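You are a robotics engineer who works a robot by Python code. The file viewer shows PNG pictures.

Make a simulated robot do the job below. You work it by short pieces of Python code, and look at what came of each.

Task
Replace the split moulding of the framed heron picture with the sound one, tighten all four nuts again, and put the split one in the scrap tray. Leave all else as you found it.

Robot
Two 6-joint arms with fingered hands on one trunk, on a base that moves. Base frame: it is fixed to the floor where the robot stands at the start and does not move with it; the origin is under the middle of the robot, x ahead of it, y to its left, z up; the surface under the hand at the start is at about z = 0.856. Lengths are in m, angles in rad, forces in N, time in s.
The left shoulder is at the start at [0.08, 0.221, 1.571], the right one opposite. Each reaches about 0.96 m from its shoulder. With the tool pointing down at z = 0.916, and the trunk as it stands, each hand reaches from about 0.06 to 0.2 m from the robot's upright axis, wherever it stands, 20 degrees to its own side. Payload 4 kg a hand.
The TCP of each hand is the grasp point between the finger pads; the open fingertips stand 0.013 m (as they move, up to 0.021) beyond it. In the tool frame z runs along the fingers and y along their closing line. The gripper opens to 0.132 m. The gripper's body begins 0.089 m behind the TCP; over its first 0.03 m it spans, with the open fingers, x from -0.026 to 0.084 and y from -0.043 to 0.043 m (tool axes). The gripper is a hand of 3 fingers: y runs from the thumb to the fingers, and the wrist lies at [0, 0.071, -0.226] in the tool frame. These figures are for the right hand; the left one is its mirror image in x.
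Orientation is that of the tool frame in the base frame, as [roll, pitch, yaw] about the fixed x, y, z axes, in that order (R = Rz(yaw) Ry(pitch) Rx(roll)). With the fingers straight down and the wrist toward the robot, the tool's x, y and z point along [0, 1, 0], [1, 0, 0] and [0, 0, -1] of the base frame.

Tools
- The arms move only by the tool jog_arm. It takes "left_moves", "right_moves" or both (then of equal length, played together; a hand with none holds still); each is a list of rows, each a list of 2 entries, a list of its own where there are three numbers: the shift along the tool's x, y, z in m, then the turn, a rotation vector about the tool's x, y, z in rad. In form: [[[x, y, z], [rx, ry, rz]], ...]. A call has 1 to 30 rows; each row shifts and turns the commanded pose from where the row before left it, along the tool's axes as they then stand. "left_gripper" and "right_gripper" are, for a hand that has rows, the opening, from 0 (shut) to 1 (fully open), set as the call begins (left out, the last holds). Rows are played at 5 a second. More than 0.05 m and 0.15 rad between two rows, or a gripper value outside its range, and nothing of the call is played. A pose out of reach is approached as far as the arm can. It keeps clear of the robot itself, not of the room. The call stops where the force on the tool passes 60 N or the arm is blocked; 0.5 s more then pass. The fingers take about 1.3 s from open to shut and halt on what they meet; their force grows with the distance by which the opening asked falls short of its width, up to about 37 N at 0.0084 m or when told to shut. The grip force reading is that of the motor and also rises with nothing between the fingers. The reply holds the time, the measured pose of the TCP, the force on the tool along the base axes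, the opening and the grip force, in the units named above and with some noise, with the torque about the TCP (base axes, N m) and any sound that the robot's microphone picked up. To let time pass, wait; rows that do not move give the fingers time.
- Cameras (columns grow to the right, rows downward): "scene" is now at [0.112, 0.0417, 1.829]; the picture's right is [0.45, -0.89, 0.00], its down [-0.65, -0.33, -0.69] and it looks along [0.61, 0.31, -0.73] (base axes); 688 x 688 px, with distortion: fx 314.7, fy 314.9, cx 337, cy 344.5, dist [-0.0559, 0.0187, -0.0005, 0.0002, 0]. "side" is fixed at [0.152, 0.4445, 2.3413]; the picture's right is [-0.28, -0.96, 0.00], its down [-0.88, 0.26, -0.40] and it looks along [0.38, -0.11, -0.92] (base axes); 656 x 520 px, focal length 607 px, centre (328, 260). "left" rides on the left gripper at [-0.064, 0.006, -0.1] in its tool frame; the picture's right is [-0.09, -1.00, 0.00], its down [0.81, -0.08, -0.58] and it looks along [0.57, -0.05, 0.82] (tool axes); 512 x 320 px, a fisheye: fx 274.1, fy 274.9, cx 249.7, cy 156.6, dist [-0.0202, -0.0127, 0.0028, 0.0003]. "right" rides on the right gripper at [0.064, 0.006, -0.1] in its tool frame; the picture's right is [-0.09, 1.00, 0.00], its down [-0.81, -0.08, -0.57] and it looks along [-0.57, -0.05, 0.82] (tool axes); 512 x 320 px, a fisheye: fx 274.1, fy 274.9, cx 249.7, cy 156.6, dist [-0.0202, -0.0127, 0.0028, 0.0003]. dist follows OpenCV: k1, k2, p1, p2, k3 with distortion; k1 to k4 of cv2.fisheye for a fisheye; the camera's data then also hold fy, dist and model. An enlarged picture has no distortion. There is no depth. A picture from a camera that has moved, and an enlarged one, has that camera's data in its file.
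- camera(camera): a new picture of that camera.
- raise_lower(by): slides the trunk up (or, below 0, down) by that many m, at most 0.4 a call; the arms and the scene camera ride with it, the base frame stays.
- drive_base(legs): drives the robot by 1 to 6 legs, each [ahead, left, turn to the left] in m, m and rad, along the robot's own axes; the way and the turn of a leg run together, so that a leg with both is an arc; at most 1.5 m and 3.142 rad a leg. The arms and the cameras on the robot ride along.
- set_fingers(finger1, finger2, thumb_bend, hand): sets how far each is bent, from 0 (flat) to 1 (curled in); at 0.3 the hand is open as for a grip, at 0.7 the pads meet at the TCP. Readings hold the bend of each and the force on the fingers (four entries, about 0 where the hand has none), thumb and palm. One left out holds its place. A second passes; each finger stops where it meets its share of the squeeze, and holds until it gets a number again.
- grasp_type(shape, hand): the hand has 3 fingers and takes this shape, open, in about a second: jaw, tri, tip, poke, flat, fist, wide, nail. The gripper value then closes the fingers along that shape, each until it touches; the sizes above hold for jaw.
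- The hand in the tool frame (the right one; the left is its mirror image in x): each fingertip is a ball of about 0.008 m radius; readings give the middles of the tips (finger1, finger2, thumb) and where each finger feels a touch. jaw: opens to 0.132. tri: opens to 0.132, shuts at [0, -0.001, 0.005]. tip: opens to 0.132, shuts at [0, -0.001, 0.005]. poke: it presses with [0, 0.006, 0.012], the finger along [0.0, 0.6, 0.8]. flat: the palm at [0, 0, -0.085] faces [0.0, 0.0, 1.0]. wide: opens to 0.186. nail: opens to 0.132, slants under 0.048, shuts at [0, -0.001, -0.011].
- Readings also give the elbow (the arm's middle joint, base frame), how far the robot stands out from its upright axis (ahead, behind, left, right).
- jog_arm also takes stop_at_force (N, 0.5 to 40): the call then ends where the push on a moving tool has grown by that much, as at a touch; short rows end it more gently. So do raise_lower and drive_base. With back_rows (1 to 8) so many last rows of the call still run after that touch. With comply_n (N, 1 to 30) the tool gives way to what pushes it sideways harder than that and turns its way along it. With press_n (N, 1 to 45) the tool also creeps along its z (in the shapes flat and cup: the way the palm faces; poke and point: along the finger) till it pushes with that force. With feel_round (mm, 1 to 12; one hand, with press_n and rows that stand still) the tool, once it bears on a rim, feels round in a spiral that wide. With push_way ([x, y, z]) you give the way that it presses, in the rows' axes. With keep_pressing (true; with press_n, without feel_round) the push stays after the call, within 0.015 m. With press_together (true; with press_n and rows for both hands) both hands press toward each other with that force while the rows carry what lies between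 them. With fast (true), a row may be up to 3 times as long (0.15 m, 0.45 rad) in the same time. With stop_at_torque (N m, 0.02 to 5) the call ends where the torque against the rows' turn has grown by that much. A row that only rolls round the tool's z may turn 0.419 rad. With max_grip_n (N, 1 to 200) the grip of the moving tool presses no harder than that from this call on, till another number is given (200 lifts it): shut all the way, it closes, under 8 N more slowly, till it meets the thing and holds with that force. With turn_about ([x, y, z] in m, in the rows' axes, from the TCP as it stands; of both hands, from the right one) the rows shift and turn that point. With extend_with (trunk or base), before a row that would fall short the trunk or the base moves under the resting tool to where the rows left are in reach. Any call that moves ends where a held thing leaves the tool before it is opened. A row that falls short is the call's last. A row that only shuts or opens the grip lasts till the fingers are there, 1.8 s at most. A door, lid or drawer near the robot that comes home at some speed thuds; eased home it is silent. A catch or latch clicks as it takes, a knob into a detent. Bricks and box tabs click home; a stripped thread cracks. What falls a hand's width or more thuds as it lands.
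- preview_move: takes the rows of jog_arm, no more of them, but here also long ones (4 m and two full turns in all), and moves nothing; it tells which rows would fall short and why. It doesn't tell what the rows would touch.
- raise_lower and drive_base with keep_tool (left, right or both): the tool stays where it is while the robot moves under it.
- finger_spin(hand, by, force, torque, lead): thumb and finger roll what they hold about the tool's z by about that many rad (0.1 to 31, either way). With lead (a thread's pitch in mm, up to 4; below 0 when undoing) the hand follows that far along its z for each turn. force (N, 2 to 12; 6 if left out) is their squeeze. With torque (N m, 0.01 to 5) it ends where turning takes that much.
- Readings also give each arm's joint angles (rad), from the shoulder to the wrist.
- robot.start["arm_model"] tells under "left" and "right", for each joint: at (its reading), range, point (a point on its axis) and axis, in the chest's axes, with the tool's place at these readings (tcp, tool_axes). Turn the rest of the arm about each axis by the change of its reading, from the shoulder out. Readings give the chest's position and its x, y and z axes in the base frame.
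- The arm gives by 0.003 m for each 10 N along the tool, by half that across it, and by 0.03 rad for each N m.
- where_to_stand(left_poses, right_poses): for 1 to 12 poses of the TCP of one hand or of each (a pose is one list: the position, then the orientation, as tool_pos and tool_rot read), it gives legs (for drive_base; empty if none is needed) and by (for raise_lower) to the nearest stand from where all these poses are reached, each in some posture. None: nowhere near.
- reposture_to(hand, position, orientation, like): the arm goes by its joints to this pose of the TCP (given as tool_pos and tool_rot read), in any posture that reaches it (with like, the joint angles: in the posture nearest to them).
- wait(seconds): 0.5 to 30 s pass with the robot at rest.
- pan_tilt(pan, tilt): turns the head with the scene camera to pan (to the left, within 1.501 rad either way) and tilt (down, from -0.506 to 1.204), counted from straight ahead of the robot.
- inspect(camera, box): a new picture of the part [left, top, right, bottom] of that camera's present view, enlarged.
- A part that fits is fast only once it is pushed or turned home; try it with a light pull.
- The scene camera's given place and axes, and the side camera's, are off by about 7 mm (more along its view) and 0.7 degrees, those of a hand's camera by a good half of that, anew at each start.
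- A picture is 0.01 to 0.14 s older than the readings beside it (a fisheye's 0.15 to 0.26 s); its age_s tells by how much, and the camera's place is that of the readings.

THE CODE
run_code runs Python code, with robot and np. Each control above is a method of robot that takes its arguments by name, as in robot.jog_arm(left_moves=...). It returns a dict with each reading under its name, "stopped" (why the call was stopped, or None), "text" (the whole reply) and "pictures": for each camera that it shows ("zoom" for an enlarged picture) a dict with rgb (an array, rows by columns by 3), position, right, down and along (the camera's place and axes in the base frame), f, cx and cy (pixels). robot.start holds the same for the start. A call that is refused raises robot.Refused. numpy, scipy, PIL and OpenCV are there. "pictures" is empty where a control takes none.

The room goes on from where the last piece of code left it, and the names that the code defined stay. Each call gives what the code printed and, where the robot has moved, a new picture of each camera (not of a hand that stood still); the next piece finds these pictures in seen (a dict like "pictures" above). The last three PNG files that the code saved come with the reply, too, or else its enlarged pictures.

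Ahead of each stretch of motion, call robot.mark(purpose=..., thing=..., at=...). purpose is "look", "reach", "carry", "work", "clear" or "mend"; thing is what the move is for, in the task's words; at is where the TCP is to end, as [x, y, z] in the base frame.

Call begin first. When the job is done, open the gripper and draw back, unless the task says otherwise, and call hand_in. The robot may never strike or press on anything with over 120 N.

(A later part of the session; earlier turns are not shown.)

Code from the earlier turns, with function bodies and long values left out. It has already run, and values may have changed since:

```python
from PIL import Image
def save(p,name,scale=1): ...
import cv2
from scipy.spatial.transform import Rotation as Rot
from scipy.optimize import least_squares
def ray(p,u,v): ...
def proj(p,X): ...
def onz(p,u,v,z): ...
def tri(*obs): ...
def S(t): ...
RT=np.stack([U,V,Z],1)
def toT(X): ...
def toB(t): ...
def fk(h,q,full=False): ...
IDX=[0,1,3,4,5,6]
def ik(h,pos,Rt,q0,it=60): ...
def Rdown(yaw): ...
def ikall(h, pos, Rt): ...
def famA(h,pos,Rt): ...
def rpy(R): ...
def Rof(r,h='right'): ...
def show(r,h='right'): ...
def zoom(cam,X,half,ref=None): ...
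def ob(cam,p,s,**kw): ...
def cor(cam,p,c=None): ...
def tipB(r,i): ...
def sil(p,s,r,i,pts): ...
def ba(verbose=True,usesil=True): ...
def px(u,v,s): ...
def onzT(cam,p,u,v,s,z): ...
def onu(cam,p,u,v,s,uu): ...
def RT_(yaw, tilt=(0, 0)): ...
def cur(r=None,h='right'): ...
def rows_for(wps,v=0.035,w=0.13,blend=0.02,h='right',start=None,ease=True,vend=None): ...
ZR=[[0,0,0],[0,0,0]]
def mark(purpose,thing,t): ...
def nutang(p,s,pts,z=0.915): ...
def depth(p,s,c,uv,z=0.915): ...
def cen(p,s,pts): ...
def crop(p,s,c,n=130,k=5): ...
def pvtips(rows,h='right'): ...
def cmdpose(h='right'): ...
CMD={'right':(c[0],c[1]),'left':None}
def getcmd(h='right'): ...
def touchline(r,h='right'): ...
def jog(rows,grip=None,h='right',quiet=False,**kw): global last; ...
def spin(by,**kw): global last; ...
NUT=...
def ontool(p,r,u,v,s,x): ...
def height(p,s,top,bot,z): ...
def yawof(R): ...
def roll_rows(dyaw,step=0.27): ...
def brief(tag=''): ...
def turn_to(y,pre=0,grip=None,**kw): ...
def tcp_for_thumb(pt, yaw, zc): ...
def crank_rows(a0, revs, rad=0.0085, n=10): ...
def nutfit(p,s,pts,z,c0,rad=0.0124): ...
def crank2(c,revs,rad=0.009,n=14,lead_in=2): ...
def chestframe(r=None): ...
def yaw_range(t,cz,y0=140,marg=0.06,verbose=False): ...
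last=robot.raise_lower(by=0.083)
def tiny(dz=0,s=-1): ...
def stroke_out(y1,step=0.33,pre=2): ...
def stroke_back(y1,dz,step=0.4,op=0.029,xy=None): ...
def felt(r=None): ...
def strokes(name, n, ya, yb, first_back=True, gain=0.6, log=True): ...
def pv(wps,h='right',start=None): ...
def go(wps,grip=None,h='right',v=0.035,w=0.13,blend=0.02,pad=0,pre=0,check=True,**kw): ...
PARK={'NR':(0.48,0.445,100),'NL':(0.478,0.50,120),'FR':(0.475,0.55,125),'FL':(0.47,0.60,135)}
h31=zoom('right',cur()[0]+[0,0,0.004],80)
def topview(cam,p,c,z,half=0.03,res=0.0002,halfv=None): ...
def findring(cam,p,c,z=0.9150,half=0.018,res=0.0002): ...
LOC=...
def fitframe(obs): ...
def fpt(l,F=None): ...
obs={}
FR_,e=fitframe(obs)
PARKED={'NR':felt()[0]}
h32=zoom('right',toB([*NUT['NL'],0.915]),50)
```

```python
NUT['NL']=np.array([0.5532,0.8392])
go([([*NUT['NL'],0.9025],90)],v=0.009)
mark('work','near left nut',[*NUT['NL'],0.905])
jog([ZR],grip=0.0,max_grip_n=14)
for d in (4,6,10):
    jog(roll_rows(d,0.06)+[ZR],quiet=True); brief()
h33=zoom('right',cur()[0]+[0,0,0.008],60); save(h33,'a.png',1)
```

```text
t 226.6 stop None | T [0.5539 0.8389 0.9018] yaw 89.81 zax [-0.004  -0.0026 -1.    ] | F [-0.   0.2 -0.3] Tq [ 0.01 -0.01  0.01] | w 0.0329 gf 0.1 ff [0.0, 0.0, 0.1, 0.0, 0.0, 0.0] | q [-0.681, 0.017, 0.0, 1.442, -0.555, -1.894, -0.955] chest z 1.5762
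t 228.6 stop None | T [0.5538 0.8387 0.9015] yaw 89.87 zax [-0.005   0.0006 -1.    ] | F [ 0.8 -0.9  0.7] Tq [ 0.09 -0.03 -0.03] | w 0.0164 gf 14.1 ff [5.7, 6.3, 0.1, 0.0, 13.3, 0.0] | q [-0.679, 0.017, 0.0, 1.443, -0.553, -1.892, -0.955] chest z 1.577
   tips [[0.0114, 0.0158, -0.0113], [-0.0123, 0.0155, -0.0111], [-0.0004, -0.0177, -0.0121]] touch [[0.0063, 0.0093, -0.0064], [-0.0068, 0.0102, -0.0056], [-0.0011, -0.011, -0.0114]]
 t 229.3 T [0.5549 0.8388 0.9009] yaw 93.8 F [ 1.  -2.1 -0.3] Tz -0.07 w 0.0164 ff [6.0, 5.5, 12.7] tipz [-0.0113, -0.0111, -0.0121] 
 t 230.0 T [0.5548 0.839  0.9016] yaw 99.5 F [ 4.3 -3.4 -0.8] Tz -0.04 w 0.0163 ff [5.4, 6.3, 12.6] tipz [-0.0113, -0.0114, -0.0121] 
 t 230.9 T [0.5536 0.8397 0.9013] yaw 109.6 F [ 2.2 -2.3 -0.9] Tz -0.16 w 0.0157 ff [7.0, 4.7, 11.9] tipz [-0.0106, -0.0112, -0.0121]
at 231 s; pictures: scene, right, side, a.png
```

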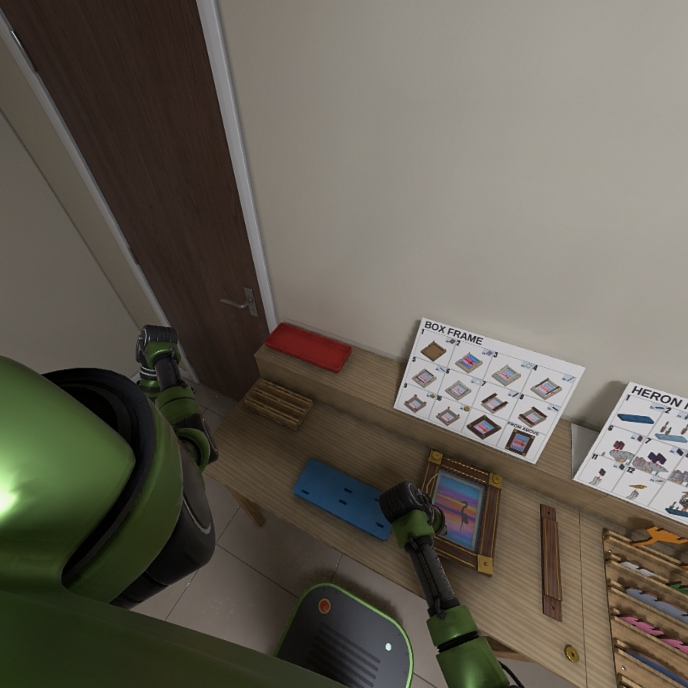

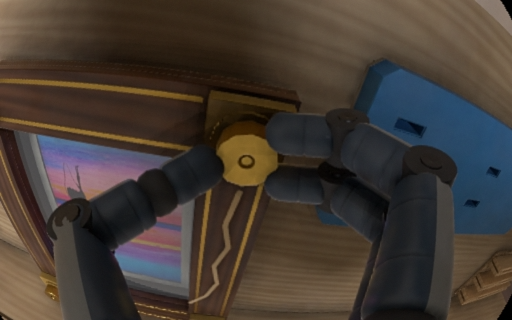

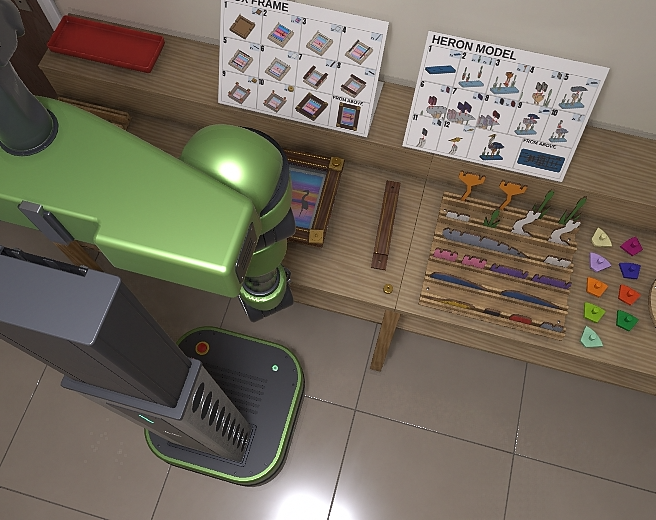

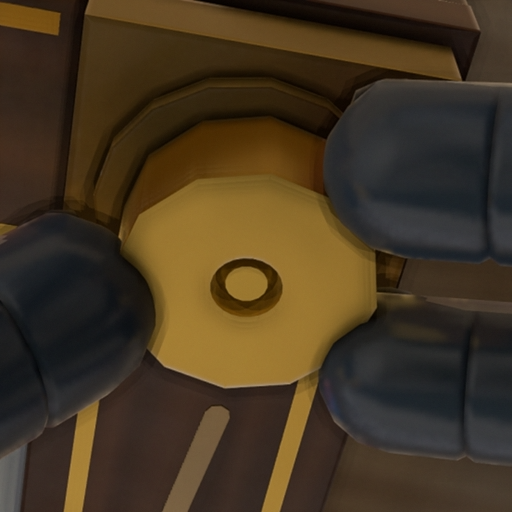

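```python
jog([ZR],grip=0.0,max_grip_n=28)
for d in (8,8,10):
    jog(roll_rows(d,0.07)+[ZR],quiet=True); brief()
h34=zoom('right',cur()[0]+[0,0,0.008],60); save(h34,'a.png',1)
```

```text
t 231.6 stop None | T [0.5536 0.8397 0.9015] yaw 109.81 zax [ 0.0001  0.0028 -1.    ] | F [ 2.6 -2.4  0.1] Tq [ 0.2   0.07 -0.09] | w 0.0156 gf 28.0 ff [13.4, 10.6, 0.0, 0.0, 24.3, 0.0] | q [-0.714, -0.04, 0.0, 1.51, -0.653, -1.717, -1.222] chest z 1.5774
   tips [[0.0127, 0.0165, -0.0104], [-0.0118, 0.0141, -0.0112], [0.0001, -0.016, -0.0131]] touch [[0.0069, 0.0121, -0.0039], [-0.0069, 0.0089, -0.0037], [0.0004, -0.0106, -0.0117]]
 t 232.5 T [0.5552 0.8395 0.9039] yaw 117.6 F [ 5.1 -0.5  1.9] Tz -0.2 w 0.0149 ff [12.7, 14.9, 36.2] tipz [-0.0088, -0.0095, -0.015] 
 t 233.5 T [0.5561 0.8408 0.9041] yaw 125.7 F [ 2.9 -1.1  3.6] Tz -0.18 w 0.0138 ff [14.0, 13.6, 36.1] tipz [-0.0092, -0.0095, -0.0155] 
 t 234.7 T [0.556  0.8419 0.9047] yaw 135.7 F [0.1 1.  4.7] Tz -0.15 w 0.0134 ff [15.2, 15.0, 35.6] tipz [-0.01, -0.0095, -0.0137]
at 235 s; pictures: scene, right, side, a.png
```

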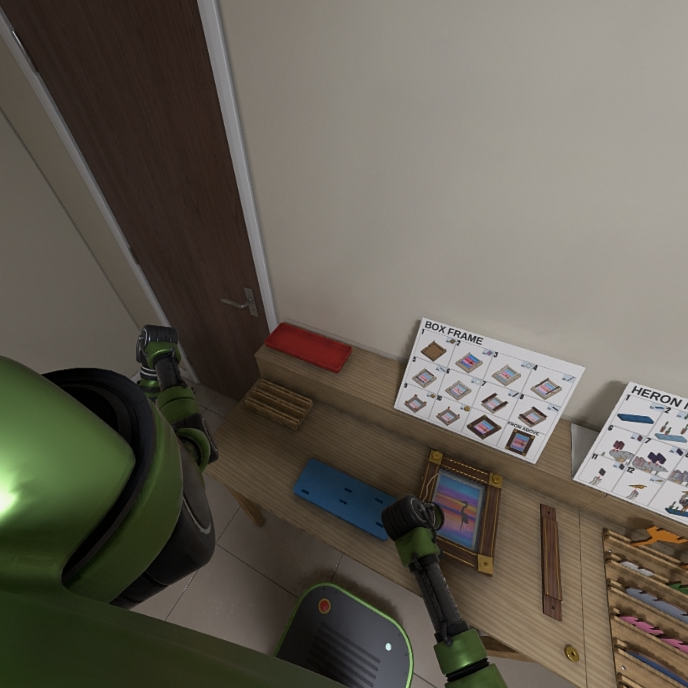

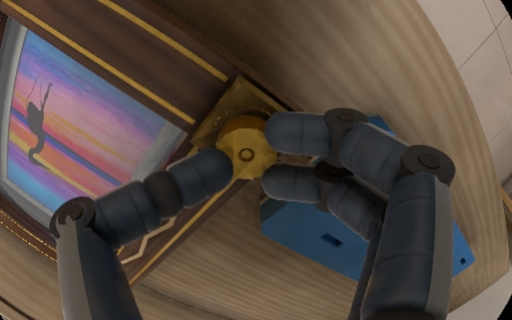

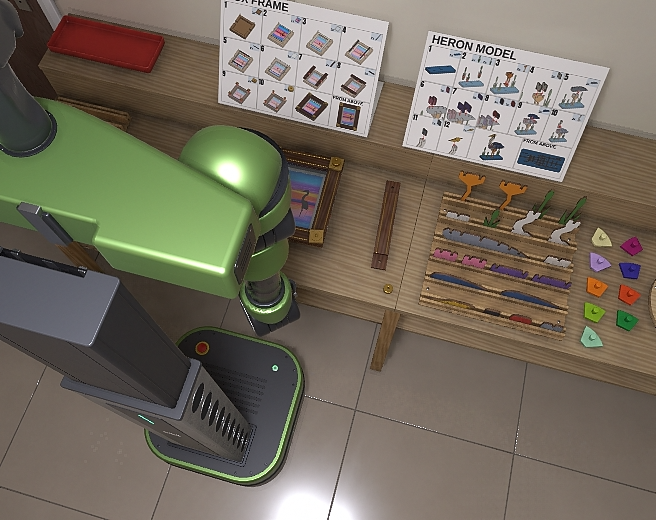

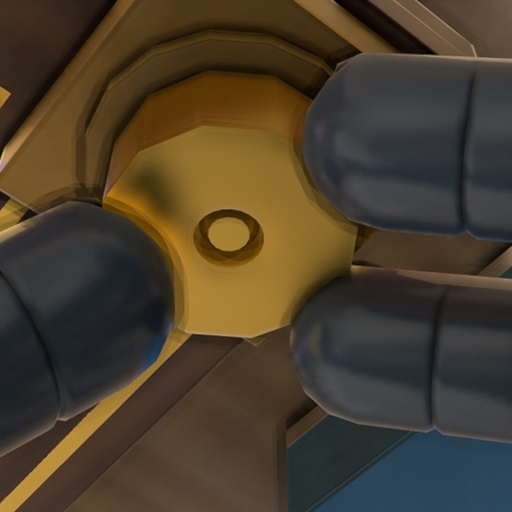

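```python
for d in (20,20,22):
    jog(roll_rows(d,0.15)+[ZR],quiet=True); brief()
h35=zoom('right',cur()[0]+[0,0,0.008],60); save(h35,'a.png',1)
```

```text
t 235.8 T [0.5553 0.8414 0.9055] yaw 155.9 F [-0.5  1.8  4.6] Tz -0.1 w 0.0134 ff [15.9, 15.2, 34.4] tipz [-0.01, -0.0106, -0.0137] 
 t 236.9 T [0.5549 0.8415 0.9055] yaw 176.1 F [-3.5  2.2  4.8] Tz -0.07 w 0.0135 ff [17.0, 16.0, 33.1] tipz [-0.0114, -0.0106, -0.0137] 
 t 238.1 T [0.5543 0.842  0.9063] yaw 198.0 F [-6.1  0.5  7. ] Tz -0.04 w 0.0137 ff [18.7, 18.0, 34.3] tipz [-0.0114, -0.0106, -0.0137]
at 238 s; pictures: scene, right, side, a.png
```

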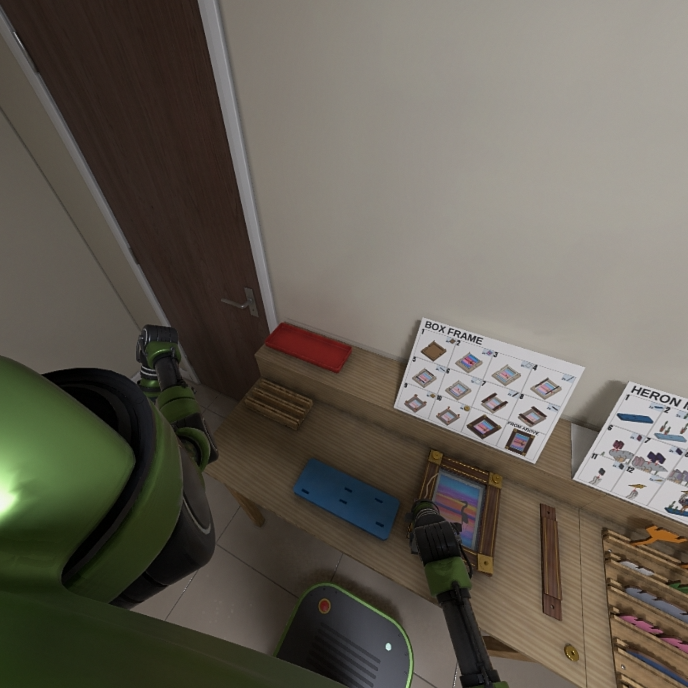

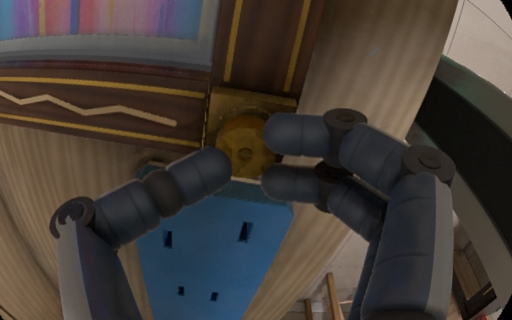

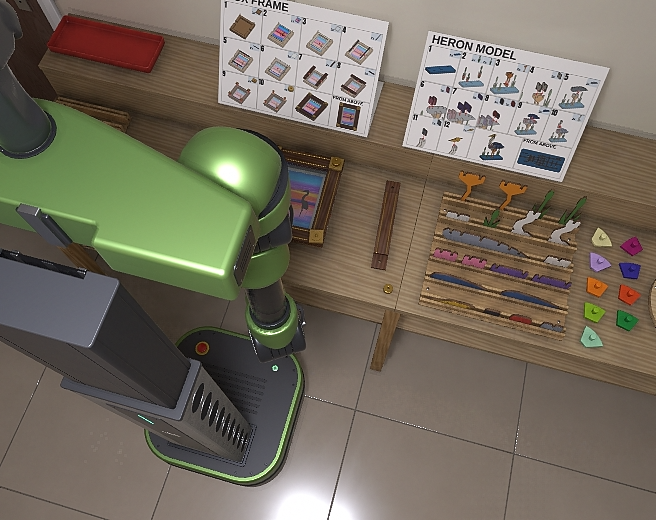

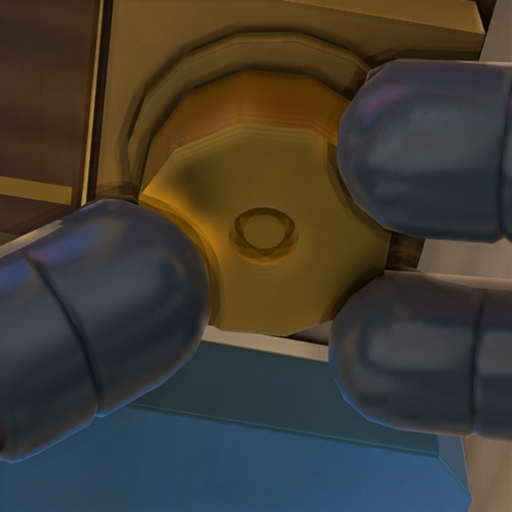

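```python
def stroke_out(y1,step=0.33,pre=2,n=10,**kw):
    y0=yawof(getcmd()[1]); y0=y0-360 if y0>270 else y0; s=-np.sign(y1-y0)
    return jog([tiny(0,s)]*pre+roll_rows(y1-y0+np.degrees(0.004*pre*s),step),0.0,quiet=True,max_grip_n=n,**kw)
strokes('NL',10,90,198,gain=0.0)
t=toT(getcmd()[0]); print(t)
h36=zoom('right',cur()[0]+[0,0,0.008],60); save(h36,'a.png',1)
mark('carry','near left nut',[t[0],t[1],0.925])
go([([t[0],t[1],t[2]+0.016],None)],v=0.003,stop_at_force=3.0)
h37=zoom('right',cur()[0]+[0,0,0.004],80); save(h37,'b.png',1)
```

```text
244 z0.9041 F3,-1,1 Tz-0.04 w0.0165 c0.5546,0.8394
248 z0.9034 F0,0,2 Tz-0.04 w0.0169 c0.5568,0.8396
253 z0.9036 F-1,1,1 Tz-0.03 w0.0170 c0.5566,0.8393
257 z0.9041 F-2,2,2 Tz-0.03 w0.0169 c0.5563,0.8399
262 z0.9039 F-1,2,2 Tz-0.01 w0.0173 c0.5564,0.8402
266 z0.9059 F0,-2,-1 Tz0.02 w0.0165 c0.5559,0.8403
270 z0.9058 F4,-1,-0 Tz0.00 w0.0168 c0.5551,0.8407
275 z0.9053 F1,-1,-0 Tz-0.03 w0.0170 c0.5576,0.8391
279 z0.9041 F-0,2,2 Tz-0.03 w0.0165 c0.5565,0.8398
284 z0.9067 F2,-1,1 Tz-0.03 w0.0155 c0.5545,0.8390
[0.5532 0.8392 0.9053]
t 284.8 stop stopped in row 3 (right hand): the force on the tool changed by as much as was asked; the commanded pose now lies on the row's line, as far along as the tool got | T [0.5547 0.8399 0.9102] yaw -161.95 zax [ 0.004  -0.0008 -1.    ] | F [ 1.5 -0.9  3.9] Tq [ 0.04 -0.02  0.  ] | w 0.0141 gf 9.9 ff [4.3, 4.1, 0.1, 0.0, 9.8, 0.1] | q [-0.576, -0.274, 0.0, 1.747, -0.234, -0.799, -2.782] chest z 1.5776
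   tips [[0.0121, 0.0151, -0.0109], [-0.012, 0.0154, -0.0099], [-0.0003, -0.0148, -0.0128]] touch [[0.0074, 0.009, -0.004], [-0.0069, 0.0096, -0.0031], [0.0004, -0.0114, -0.0068]]
   >> ["stopped in row 3 (right hand): the force on the tool changed by as much as was asked; the commanded pose now lies on the row's line, as far along as the tool got"]
at 285 s; pictures: scene, right, side, a.png, b.png
```

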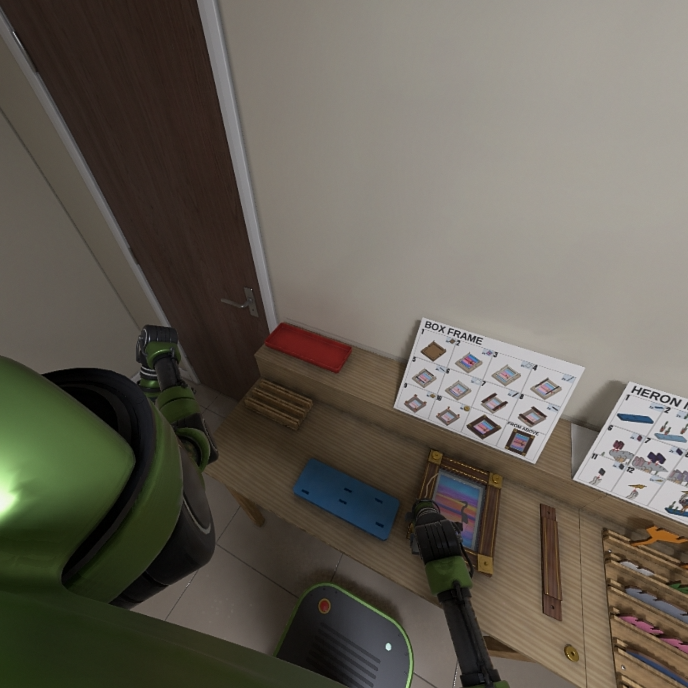

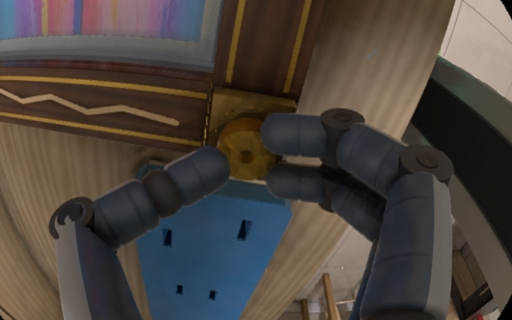

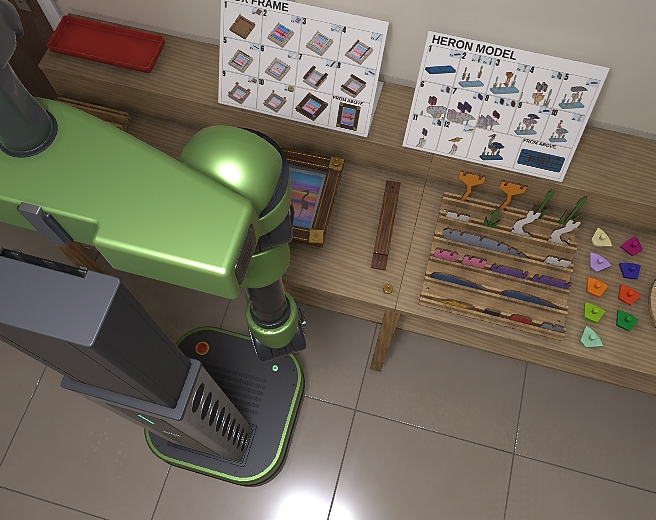

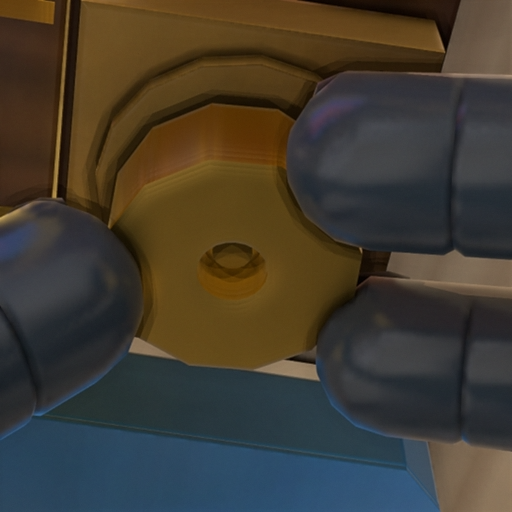

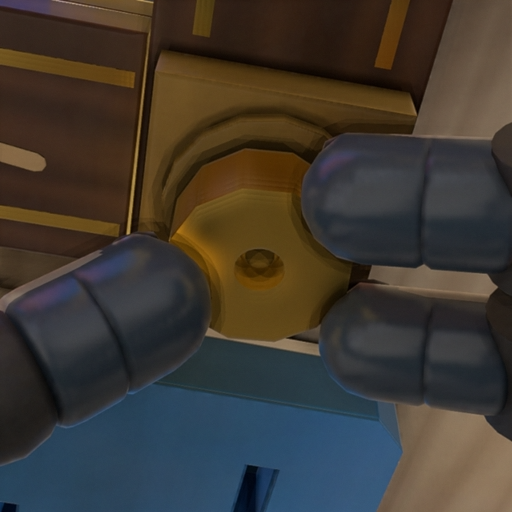

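```python
mark('work','near left nut',[*NUT['NL'],0.906])
NUT['NL']=np.array([0.5540,0.8394])
zc=toT(getcmd()[0])[2]
stroke_back(90,0.9052-zc,xy=NUT['NL'])
strokes('NL',3,90,198,first_back=False,gain=0.0)
t=toT(getcmd()[0]); print(t)
h36=zoom('right',cur()[0]+[0,0,0.008],60); save(h36,'a.png',1)
mark('carry','near left nut',[t[0],t[1],0.925])
go([([t[0],t[1],t[2]+0.016],None)],v=0.003,stop_at_force=3.0)
h37=zoom('right',cur()[0]+[0,0,0.004],80); save(h37,'b.png',1)
```

```text
290 z0.9050 F-4,5,2 Tz-0.04 w0.0162 c0.5557,0.8402
295 z0.9065 F-6,6,2 Tz-0.02 w0.0165 c0.5568,0.8381
300 z0.9064 F-1,2,0 Tz-0.03 w0.0154 c0.5563,0.8389
[0.554  0.8394 0.9058]
t 301.6 stop stopped in row 3 (right hand): the force on the tool changed by as much as was asked; the commanded pose now lies on the row's line, as far along as the tool got | T [0.5542 0.8392 0.9049] yaw -162.29 zax [-0.0015 -0.0005 -1.    ] | F [-0.2 -1.3  2.3] Tq [-0.05  0.06  0.  ] | w 0.0152 gf 9.7 ff [7.4, 5.5, 0.0, 0.1, 8.7, 0.1] | q [-0.572, -0.272, 0.0, 1.738, -0.232, -0.799, -2.779] chest z 1.5777
   tips [[0.0122, 0.0163, -0.0103], [-0.0116, 0.015, -0.0114], [-0.0004, -0.0175, -0.0123]] touch [[0.0071, 0.0111, -0.0042], [-0.0066, 0.01, -0.0051], [-0.0004, -0.0108, -0.011]]
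   >> ["stopped in row 3 (right hand): the force on the tool changed by as much as was asked; the commanded pose now lies on the row's line, as far along as the tool got"]
at 302 s; pictures: scene, side, a.png, b.png
```

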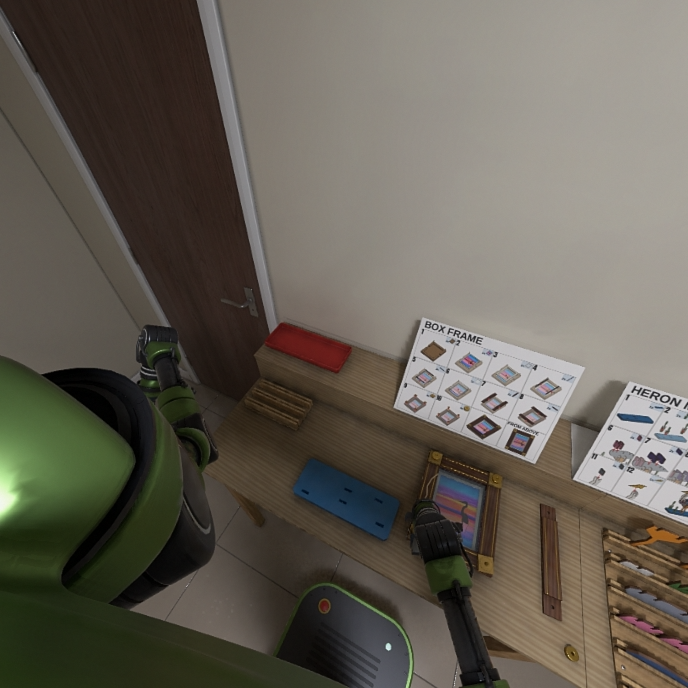

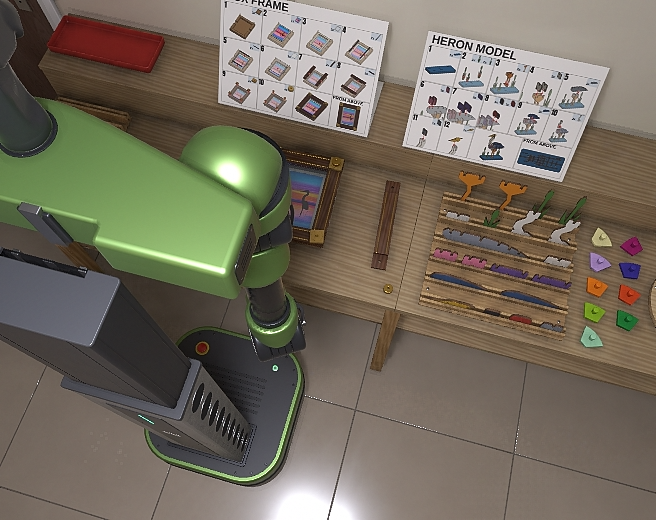

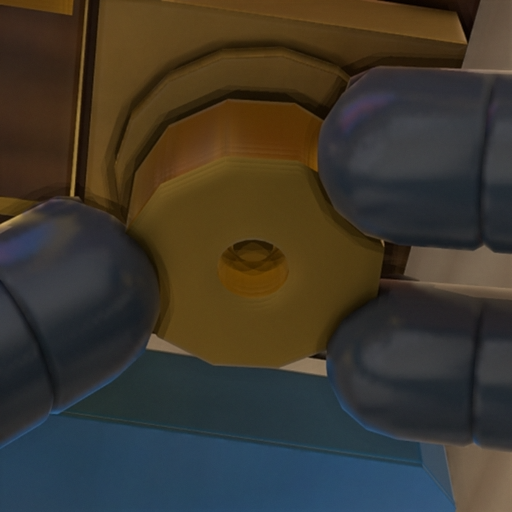

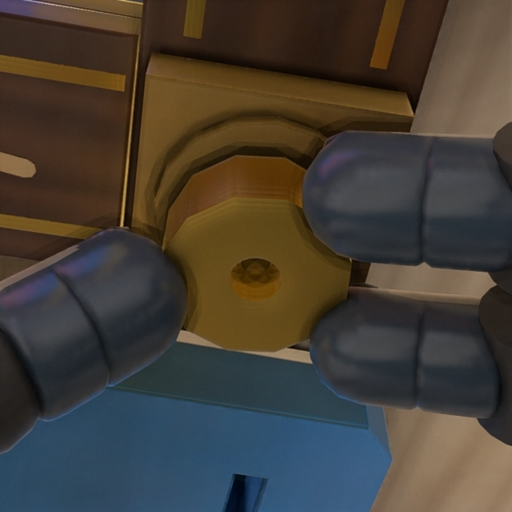

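```python
t=toT(getcmd()[0]); print(t)
go([([0.5548,0.8392,t[2]+0.017],None)],v=0.002,stop_at_force=6.5)
h37=zoom('right',cur()[0]+[0,0,0.004],80); save(h37,'b.png',1)
```

```text
[0.5539 0.8393 0.9058]
t 302.9 stop stopped in row 4 (right hand): the force on the tool changed by as much as was asked; the commanded pose now lies on the row's line, as far along as the tool got | T [0.5539 0.8389 0.905 ] yaw -162.29 zax [-0.0021  0.0014 -1.    ] | F [-1.2 -1.  -2.5] Tq [0.03 0.01 0.02] | w 0.0157 gf 10.2 ff [7.0, 5.8, 0.0, 0.0, 7.1, 0.0] | q [-0.572, -0.274, 0.0, 1.74, -0.232, -0.799, -2.779] chest z 1.5778
   tips [[0.0116, 0.016, -0.011], [-0.0116, 0.015, -0.0114], [-0.0004, -0.0175, -0.0123]] touch [[0.0067, 0.0109, -0.0043], [-0.007, 0.0098, -0.005], [0.0003, -0.0113, -0.0107]]
   >> ["stopped in row 4 (right hand): the force on the tool changed by as much as was asked; the commanded pose now lies on the row's line, as far along as the tool got"]
at 303 s; pictures: scene, side, b.png
```

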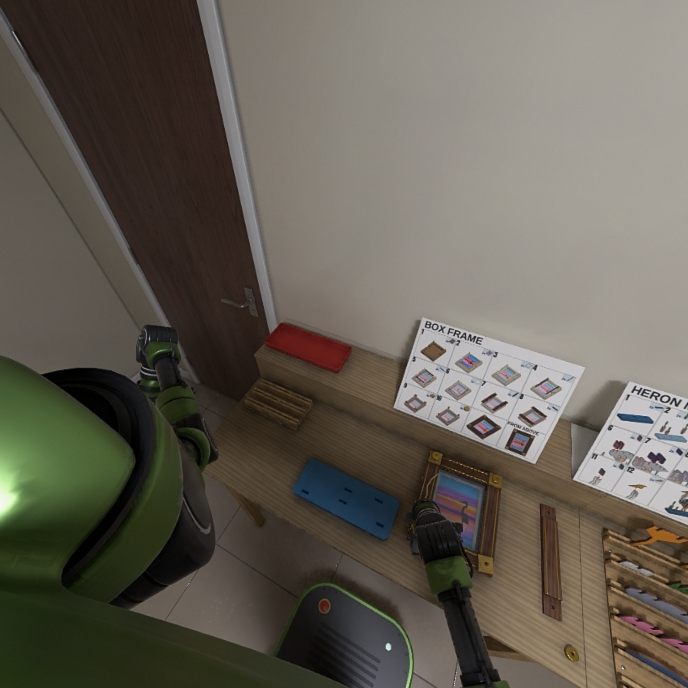

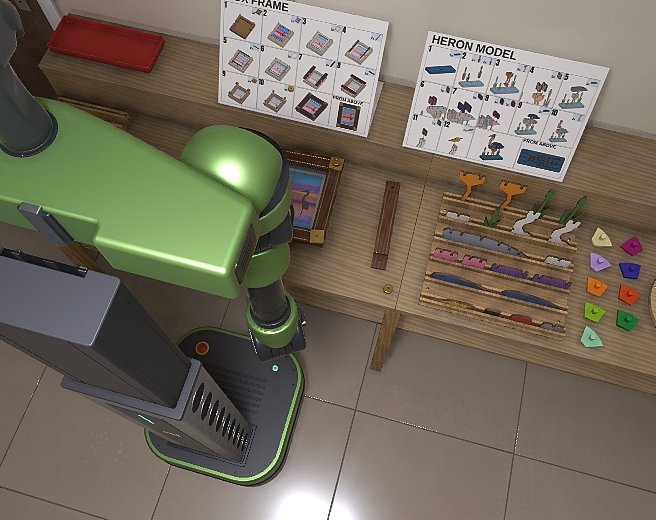

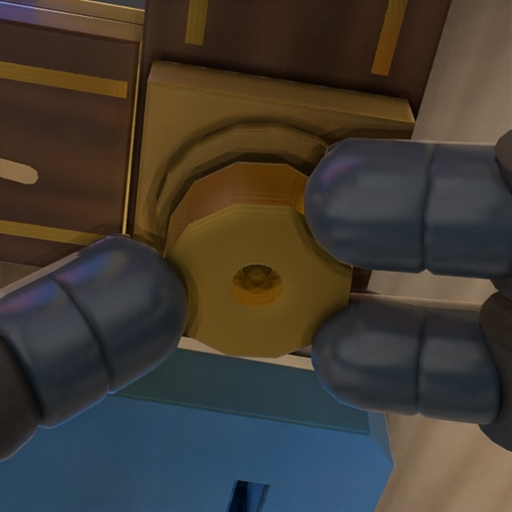

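```python
def stroke_pull(y1,lift=0.0015,step=0.33,n=11):
    y0=yawof(getcmd()[1]); y0=y0-360 if y0>270 else y0
    rows=[tiny(0,-1)]*3+[tiny(lift,-1)]+roll_rows(y1-y0-np.degrees(0.016),step)
    return jog(rows,0.0,quiet=True,max_grip_n=n)
def try_lift(h=0.016):
    t=toT(getcmd()[0]); rows=rows_for([([t[0],t[1],t[2]+h],None)],v=0.003,start=getcmd())
    global last
    last=robot.jog_arm(right_moves=rows,stop_at_force=3.0); CMD['right']=None
    brief('lift'); return not last['stopped']
def finish_undo(name,ya,yb,z0,nmax=4):
    for i in range(nmax):
        stroke_back(ya,z0+0.0002*i-toT(getcmd()[0])[2],xy=NUT[name]); stroke_pull(yb); brief('turn')
        if last['right_ft_force'][2]>-2.0 and try_lift(): return True
    return False
mark('work','near left nut',[*NUT['NL'],0.907])
print(finish_undo('NL',90,198,0.9055))
h37=zoom('right',cur()[0]+[0,0,0.004],80); save(h37,'b.png',1)
```

```text
turn t 307.9 T [0.552  0.84   0.9074] yaw 198.1 F [-7.6  4.8 -0.2] Tz -0.06 w 0.0162 ff [7.0, 7.6, 6.0] tipz [-0.0103, -0.0115, -0.013] 
lift t 309.0 T [0.5524 0.8377 0.9075] yaw 198.2 F [-2.9  0.1  1.4] Tz -0.02 w 0.016 ff [6.5, 4.2, 7.6] tipz [-0.0108, -0.0115, -0.013] stopped in row 3 (right hand): the force on the tool changed by as much as was asked; the commanded pose now lies on the row's line, as far along as the tool got
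turn t 314.2 T [0.5524 0.8381 0.9068] yaw 198.1 F [-2.1 -1.4 -4.5] Tz -0.05 w 0.0163 ff [7.3, 4.5, 6.7] tipz [-0.0095, -0.0116, -0.0126] 
turn t 319.5 T [0.5553 0.8379 0.9088] yaw 198.3 F [ 0.6 -3.7 -0.1] Tz -0.03 w 0.0162 ff [7.9, 5.1, 8.3] tipz [-0.0102, -0.0111, -0.0128] 
lift t 321.1 T [0.5538 0.8406 0.9217] yaw 198.1 F [-0.3 -0.2  0.1] Tz -0.05 w 0.0163 ff [5.4, 3.9, 6.7] tipz [-0.0108, -0.0111, -0.0116] 
True
at 321 s; pictures: scene, right, side, b.png
```

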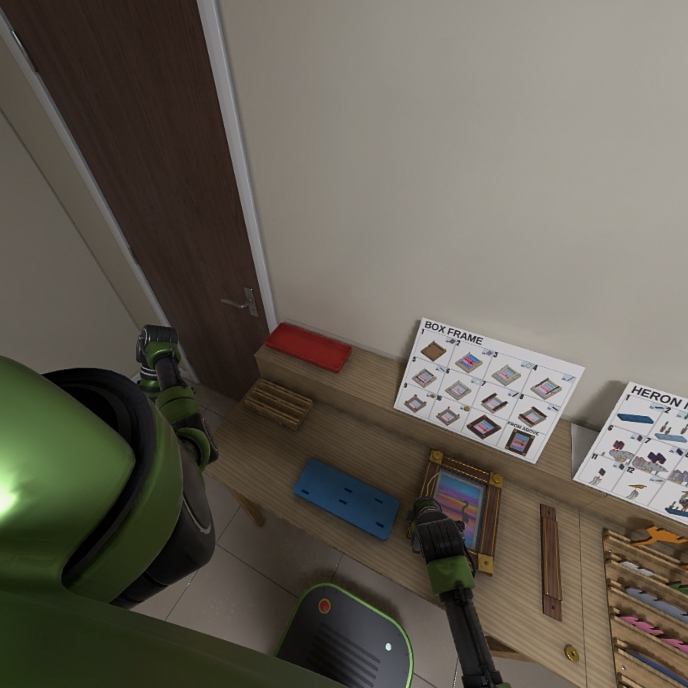

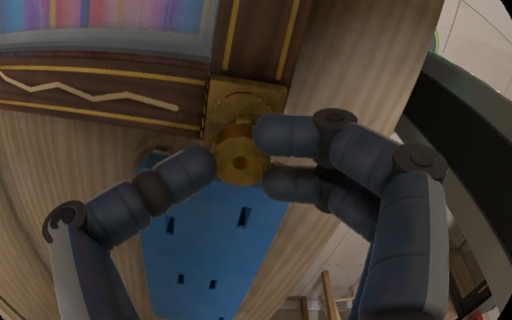

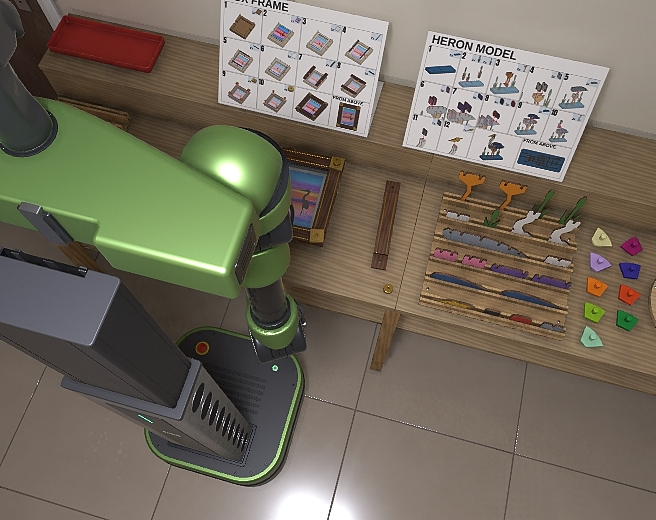

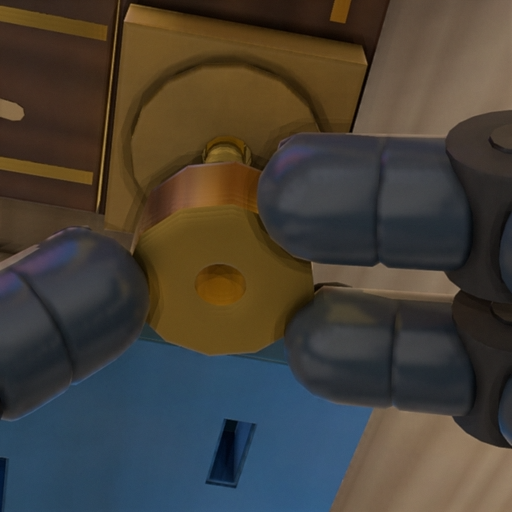

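```python
def setdown_nut(name,via):
    u,v,yw=PARK[name]; mark('carry',{'N':'near','F':'far'}[name[0]]+' '+{'L':'left','R':'right'}[name[1]]+' nut',[u,v,0.85])
    go(via+[([u+0.005,v+0.01,0.895],yw),([u,v,0.862],yw,0.02)],blend=0.03,v=0.042,w=0.145)
    go([([u,v,0.843],yw)],v=0.002,stop_at_force=2,check=False)
    PARKED[name]=felt()[0]; print(PARKED)
t=toT(getcmd()[0])
setdown_nut('NL',[([t[0],t[1]-0.005,0.94],190),([0.51,0.62,0.935],135)])
obs={}
for k in ('FL','FR'):
    z=zoom('scene',toB([*NUT[k],0.915]),57); obs[k],sc=findring('scene',z,NUT[k]); print(k,obs[k],sc)
FR_,e=fitframe(obs); print(FR_[:2],np.degrees(FR_[2]),e,fpt(LOC['NR']),fpt(LOC['NL']))
s6=zoom('scene',toB([*fpt([-0.115,0]),0.90]),57)
Image.fromarray(topview('scene',s6,fpt([-0.115,0]),0.8955,0.045,0.00025,0.125)).save('a.png')
```

```text
t 325.2 stop None | T [0.4783 0.5003 0.8606] yaw 120.29 zax [-0.0001 -0.0019 -1.    ] | F [ 0.4 -0.  -0.5] Tq [-0.01  0.    0.01] | w 0.0163 gf 7.8 ff [5.0, 3.6, 0.0, 0.0, 5.6, 0.0] | q [0.534, -0.377, 0.0, 1.677, -0.489, -0.724, -2.363] chest z 1.5781
   tips [[0.0117, 0.012, -0.0108], [-0.0118, 0.0123, -0.0118], [0.0005, -0.0204, -0.0105]] touch [[0.0071, 0.0063, -0.0038], [-0.007, 0.0078, -0.0051], [0.0011, -0.0157, -0.0081]]
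t 327.4 stop stopped in row 9 (right hand): the force on the tool changed by as much as was asked; the commanded pose now lies on the row's line, as far along as the tool got | T [0.4794 0.5011 0.851 ] yaw 120.29 zax [-0.0001 -0.0019 -1.    ] | F [-0.7 -0.2  0.6] Tq [-0.01 -0.01  0.02] | w 0.0164 gf 8.3 ff [5.5, 3.9, 0.0, 0.0, 7.0, 0.1] | q [0.527, -0.37, 0.0, 1.641, -0.508, -0.703, -2.334] chest z 1.5781
   tips [[0.0117, 0.012, -0.0108], [-0.0127, 0.0123, -0.0107], [-0.0003, -0.0199, -0.012]] touch [[0.0067, 0.007, -0.0048], [-0.0067, 0.0069, -0.0051], [0.0007, -0.0142, -0.0101]]
   >> ["stopped in row 9 (right hand): the force on the tool changed by as much as was asked; the commanded pose now lies on the row's line, as far along as the tool got"]
{'NR': array([0.4795, 0.4455]), 'NL': array([0.4809, 0.4975])}
FL [0.7857 0.8442] 0.89
FR [0.7901 0.6643] 0.86
[0.6729 0.7514] 1.4114773275090402 1.0738070495119878e-05 [0.5602 0.6586] [0.5558 0.8385]
at 327 s; pictures: scene, right, side, a.png
```

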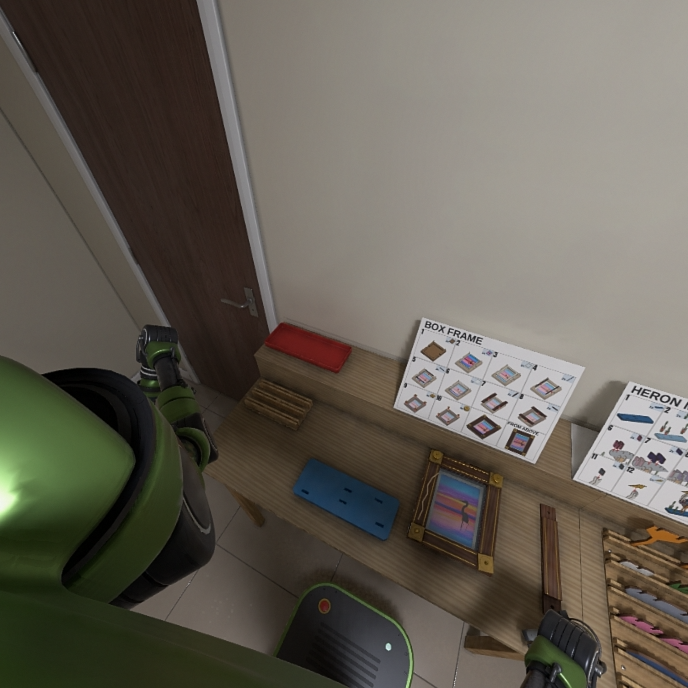

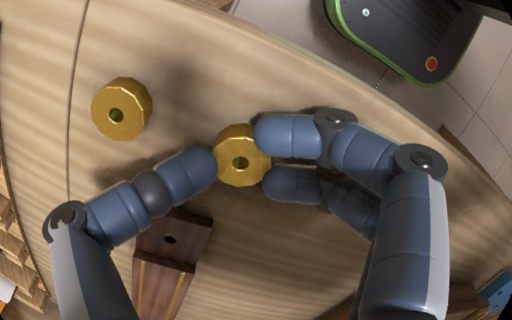

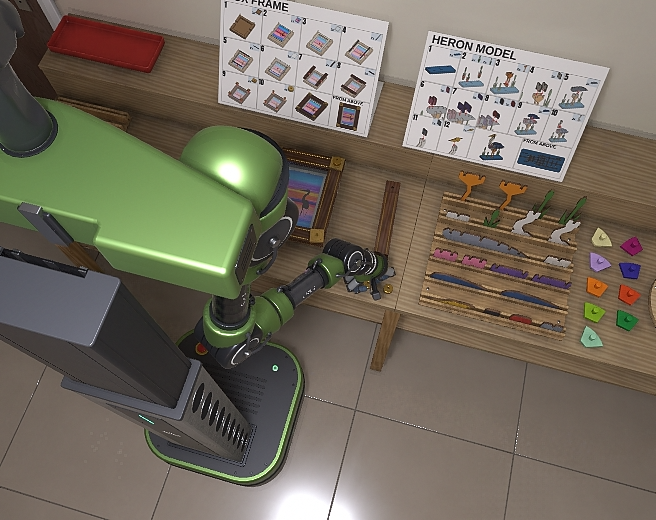

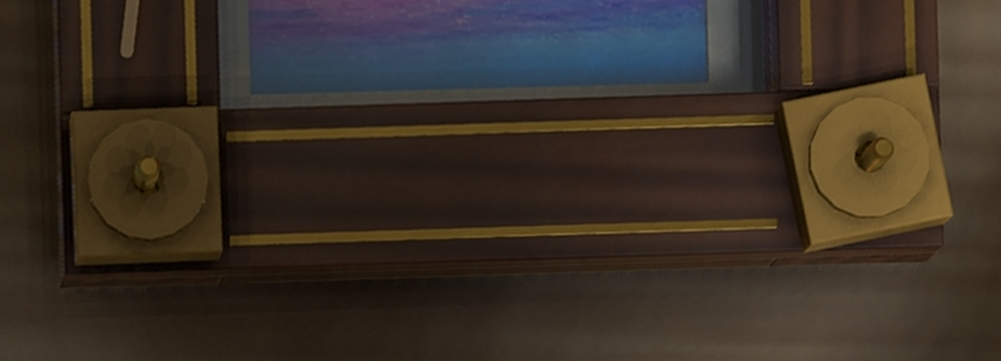

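```python
c=fpt([-0.115,0]); yw=180+np.degrees(FR_[2]); print(c,yw)
mark('reach','near short moulding',[*c,0.883])
u,v,y_=PARK['NL']
go([([u,v,0.895],y_),([0.51,0.60,0.935],135),([*c,0.935],yw),([*c,0.905],yw,0.015)],grip=0.047,pre=2,pad=2,blend=0.03,v=0.04)
print(last['right_fingertips'])
h38=zoom('right',toB([*c,0.8955]),110); save(h38,'a.png',1.3)
Image.fromarray(topview('right',h38,c,0.8955,0.04,0.0002,0.04)).save('b.png')
```

```text
[0.558  0.7486] 181.41147732750903
t 329.0 stop None | T [0.4882 0.5339 0.9068] yaw 124.94 zax [-0.0075  0.0003 -1.    ] | F [ 0.1 -0.   0.3] Tq [0.03 0.02 0.  ] | w 0.0467 gf 0.0 ff [0.0, 0.0, 0.0, 0.0, 0.0, 0.1] | q [0.393, -0.436, 0.0, 1.859, -0.469, -0.864, -2.375] chest z 1.5781
   >> ["right hand out of reach, approached as far as the arm can: row 5 (row 5: the arm would meet the robot's body; short by 0.023 m and 0.052 rad)"]
[[0.0124, 0.0306, -0.0111], [-0.0124, 0.0312, -0.0119], [-0.0001, -0.0328, -0.0112]]
at 329 s; pictures: scene, right, side, a.png, b.png
```

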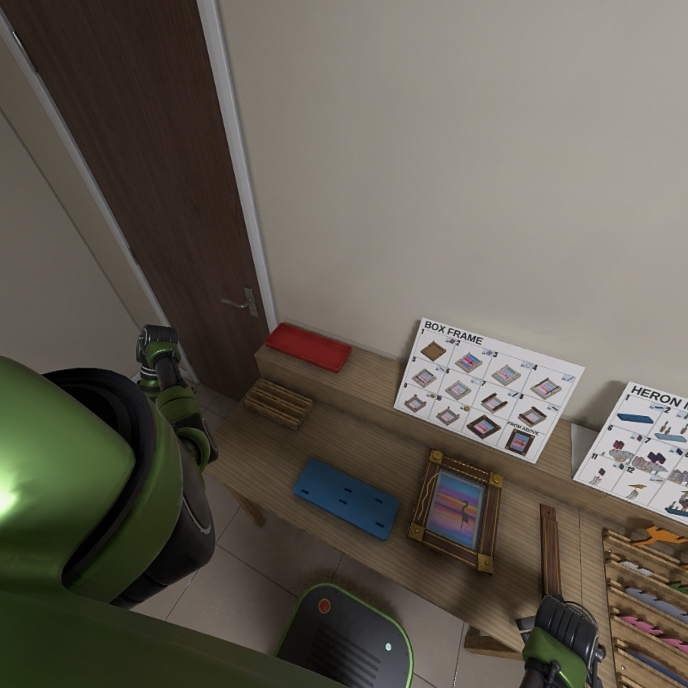

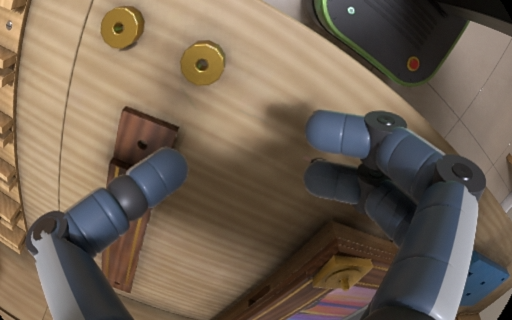

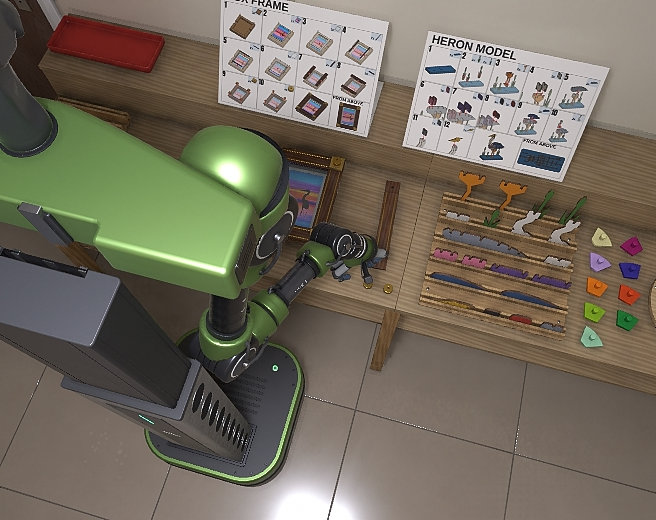

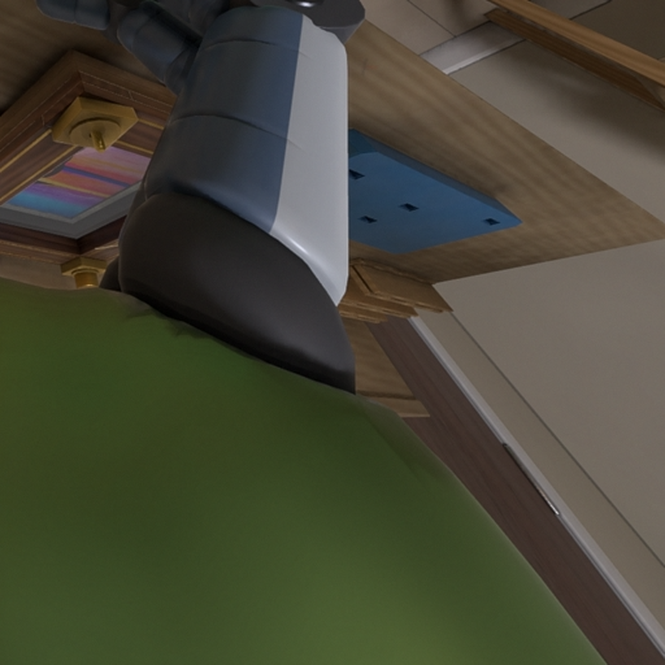

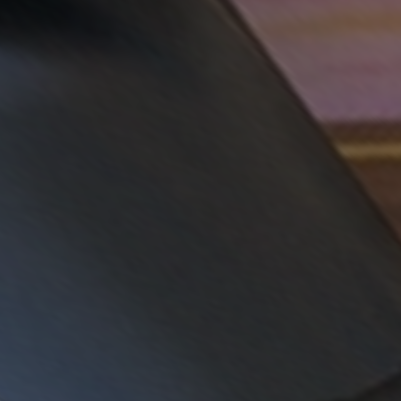

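```python
def pathq(rows,h='right'):
    cp,cR=chestframe(); p,R=getcmd(h); q=np.array(last[h+'_joint angles']); out=[]
    for s,w in rows:
        p=p+R@np.array(s); R=R@Rot.from_rotvec(w).as_matrix()
        q,e,m=ik(h,cR.T@(p-cp),cR.T@R,q); out.append([*q[IDX],e,m])
    return np.array(out)
def go(wps,grip=None,h='right',v=0.035,w=0.13,blend=0.02,pad=0,pre=0,check=True,**kw):
    rows=[tiny(0,0.25*(-1)**i) for i in range(pre)]+rows_for(wps,v,w,blend,h,start=getcmd(h))+[ZR]*pad
    assert len(rows)<=30,len(rows)
    if check:
        Q=pathq(rows,h); bad=(Q[:,6]>0.002)|(Q[:,7]<0.03)|((Q[:,0]>0.12)&(Q[:,1]<-0.405))
        if bad[pre+1:].any(): raise RuntimeError('path check\n'+str(Q[bad].round(3)))
    r=jog(rows,grip,h,**kw)
    if 'out of reach' in r['text']: raise RuntimeError('fell short')
    return r
go([([0.515,0.545,0.925],112),([0.545,0.64,0.94],125),([*c,0.935],yw),([*c,0.905],yw,0.015)],pad=2,blend=0.03,v=0.04,w=0.145)
h38=zoom('right',toB([*c,0.8955]),110); save(h38,'a.png',1.3)
Image.fromarray(topview('right',h38,c,0.8955,0.04,0.0002,0.04)).save('b.png')
```

```text
t 332.2 stop None | T [0.5576 0.7502 0.9029] yaw -178.51 zax [-0.0026  0.0009 -1.    ] | F [-0.3 -0.3 -0.1] Tq [ 0.    0.04 -0.02] | w 0.0468 gf 0.0 ff [0.0, 0.1, 0.0, 0.0, 0.1, 0.0] | q [-0.328, -0.346, 0.0, 1.787, -0.267, -0.784, -2.721] chest z 1.5781
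at 332 s; pictures: scene, right, side, a.png, b.png
```

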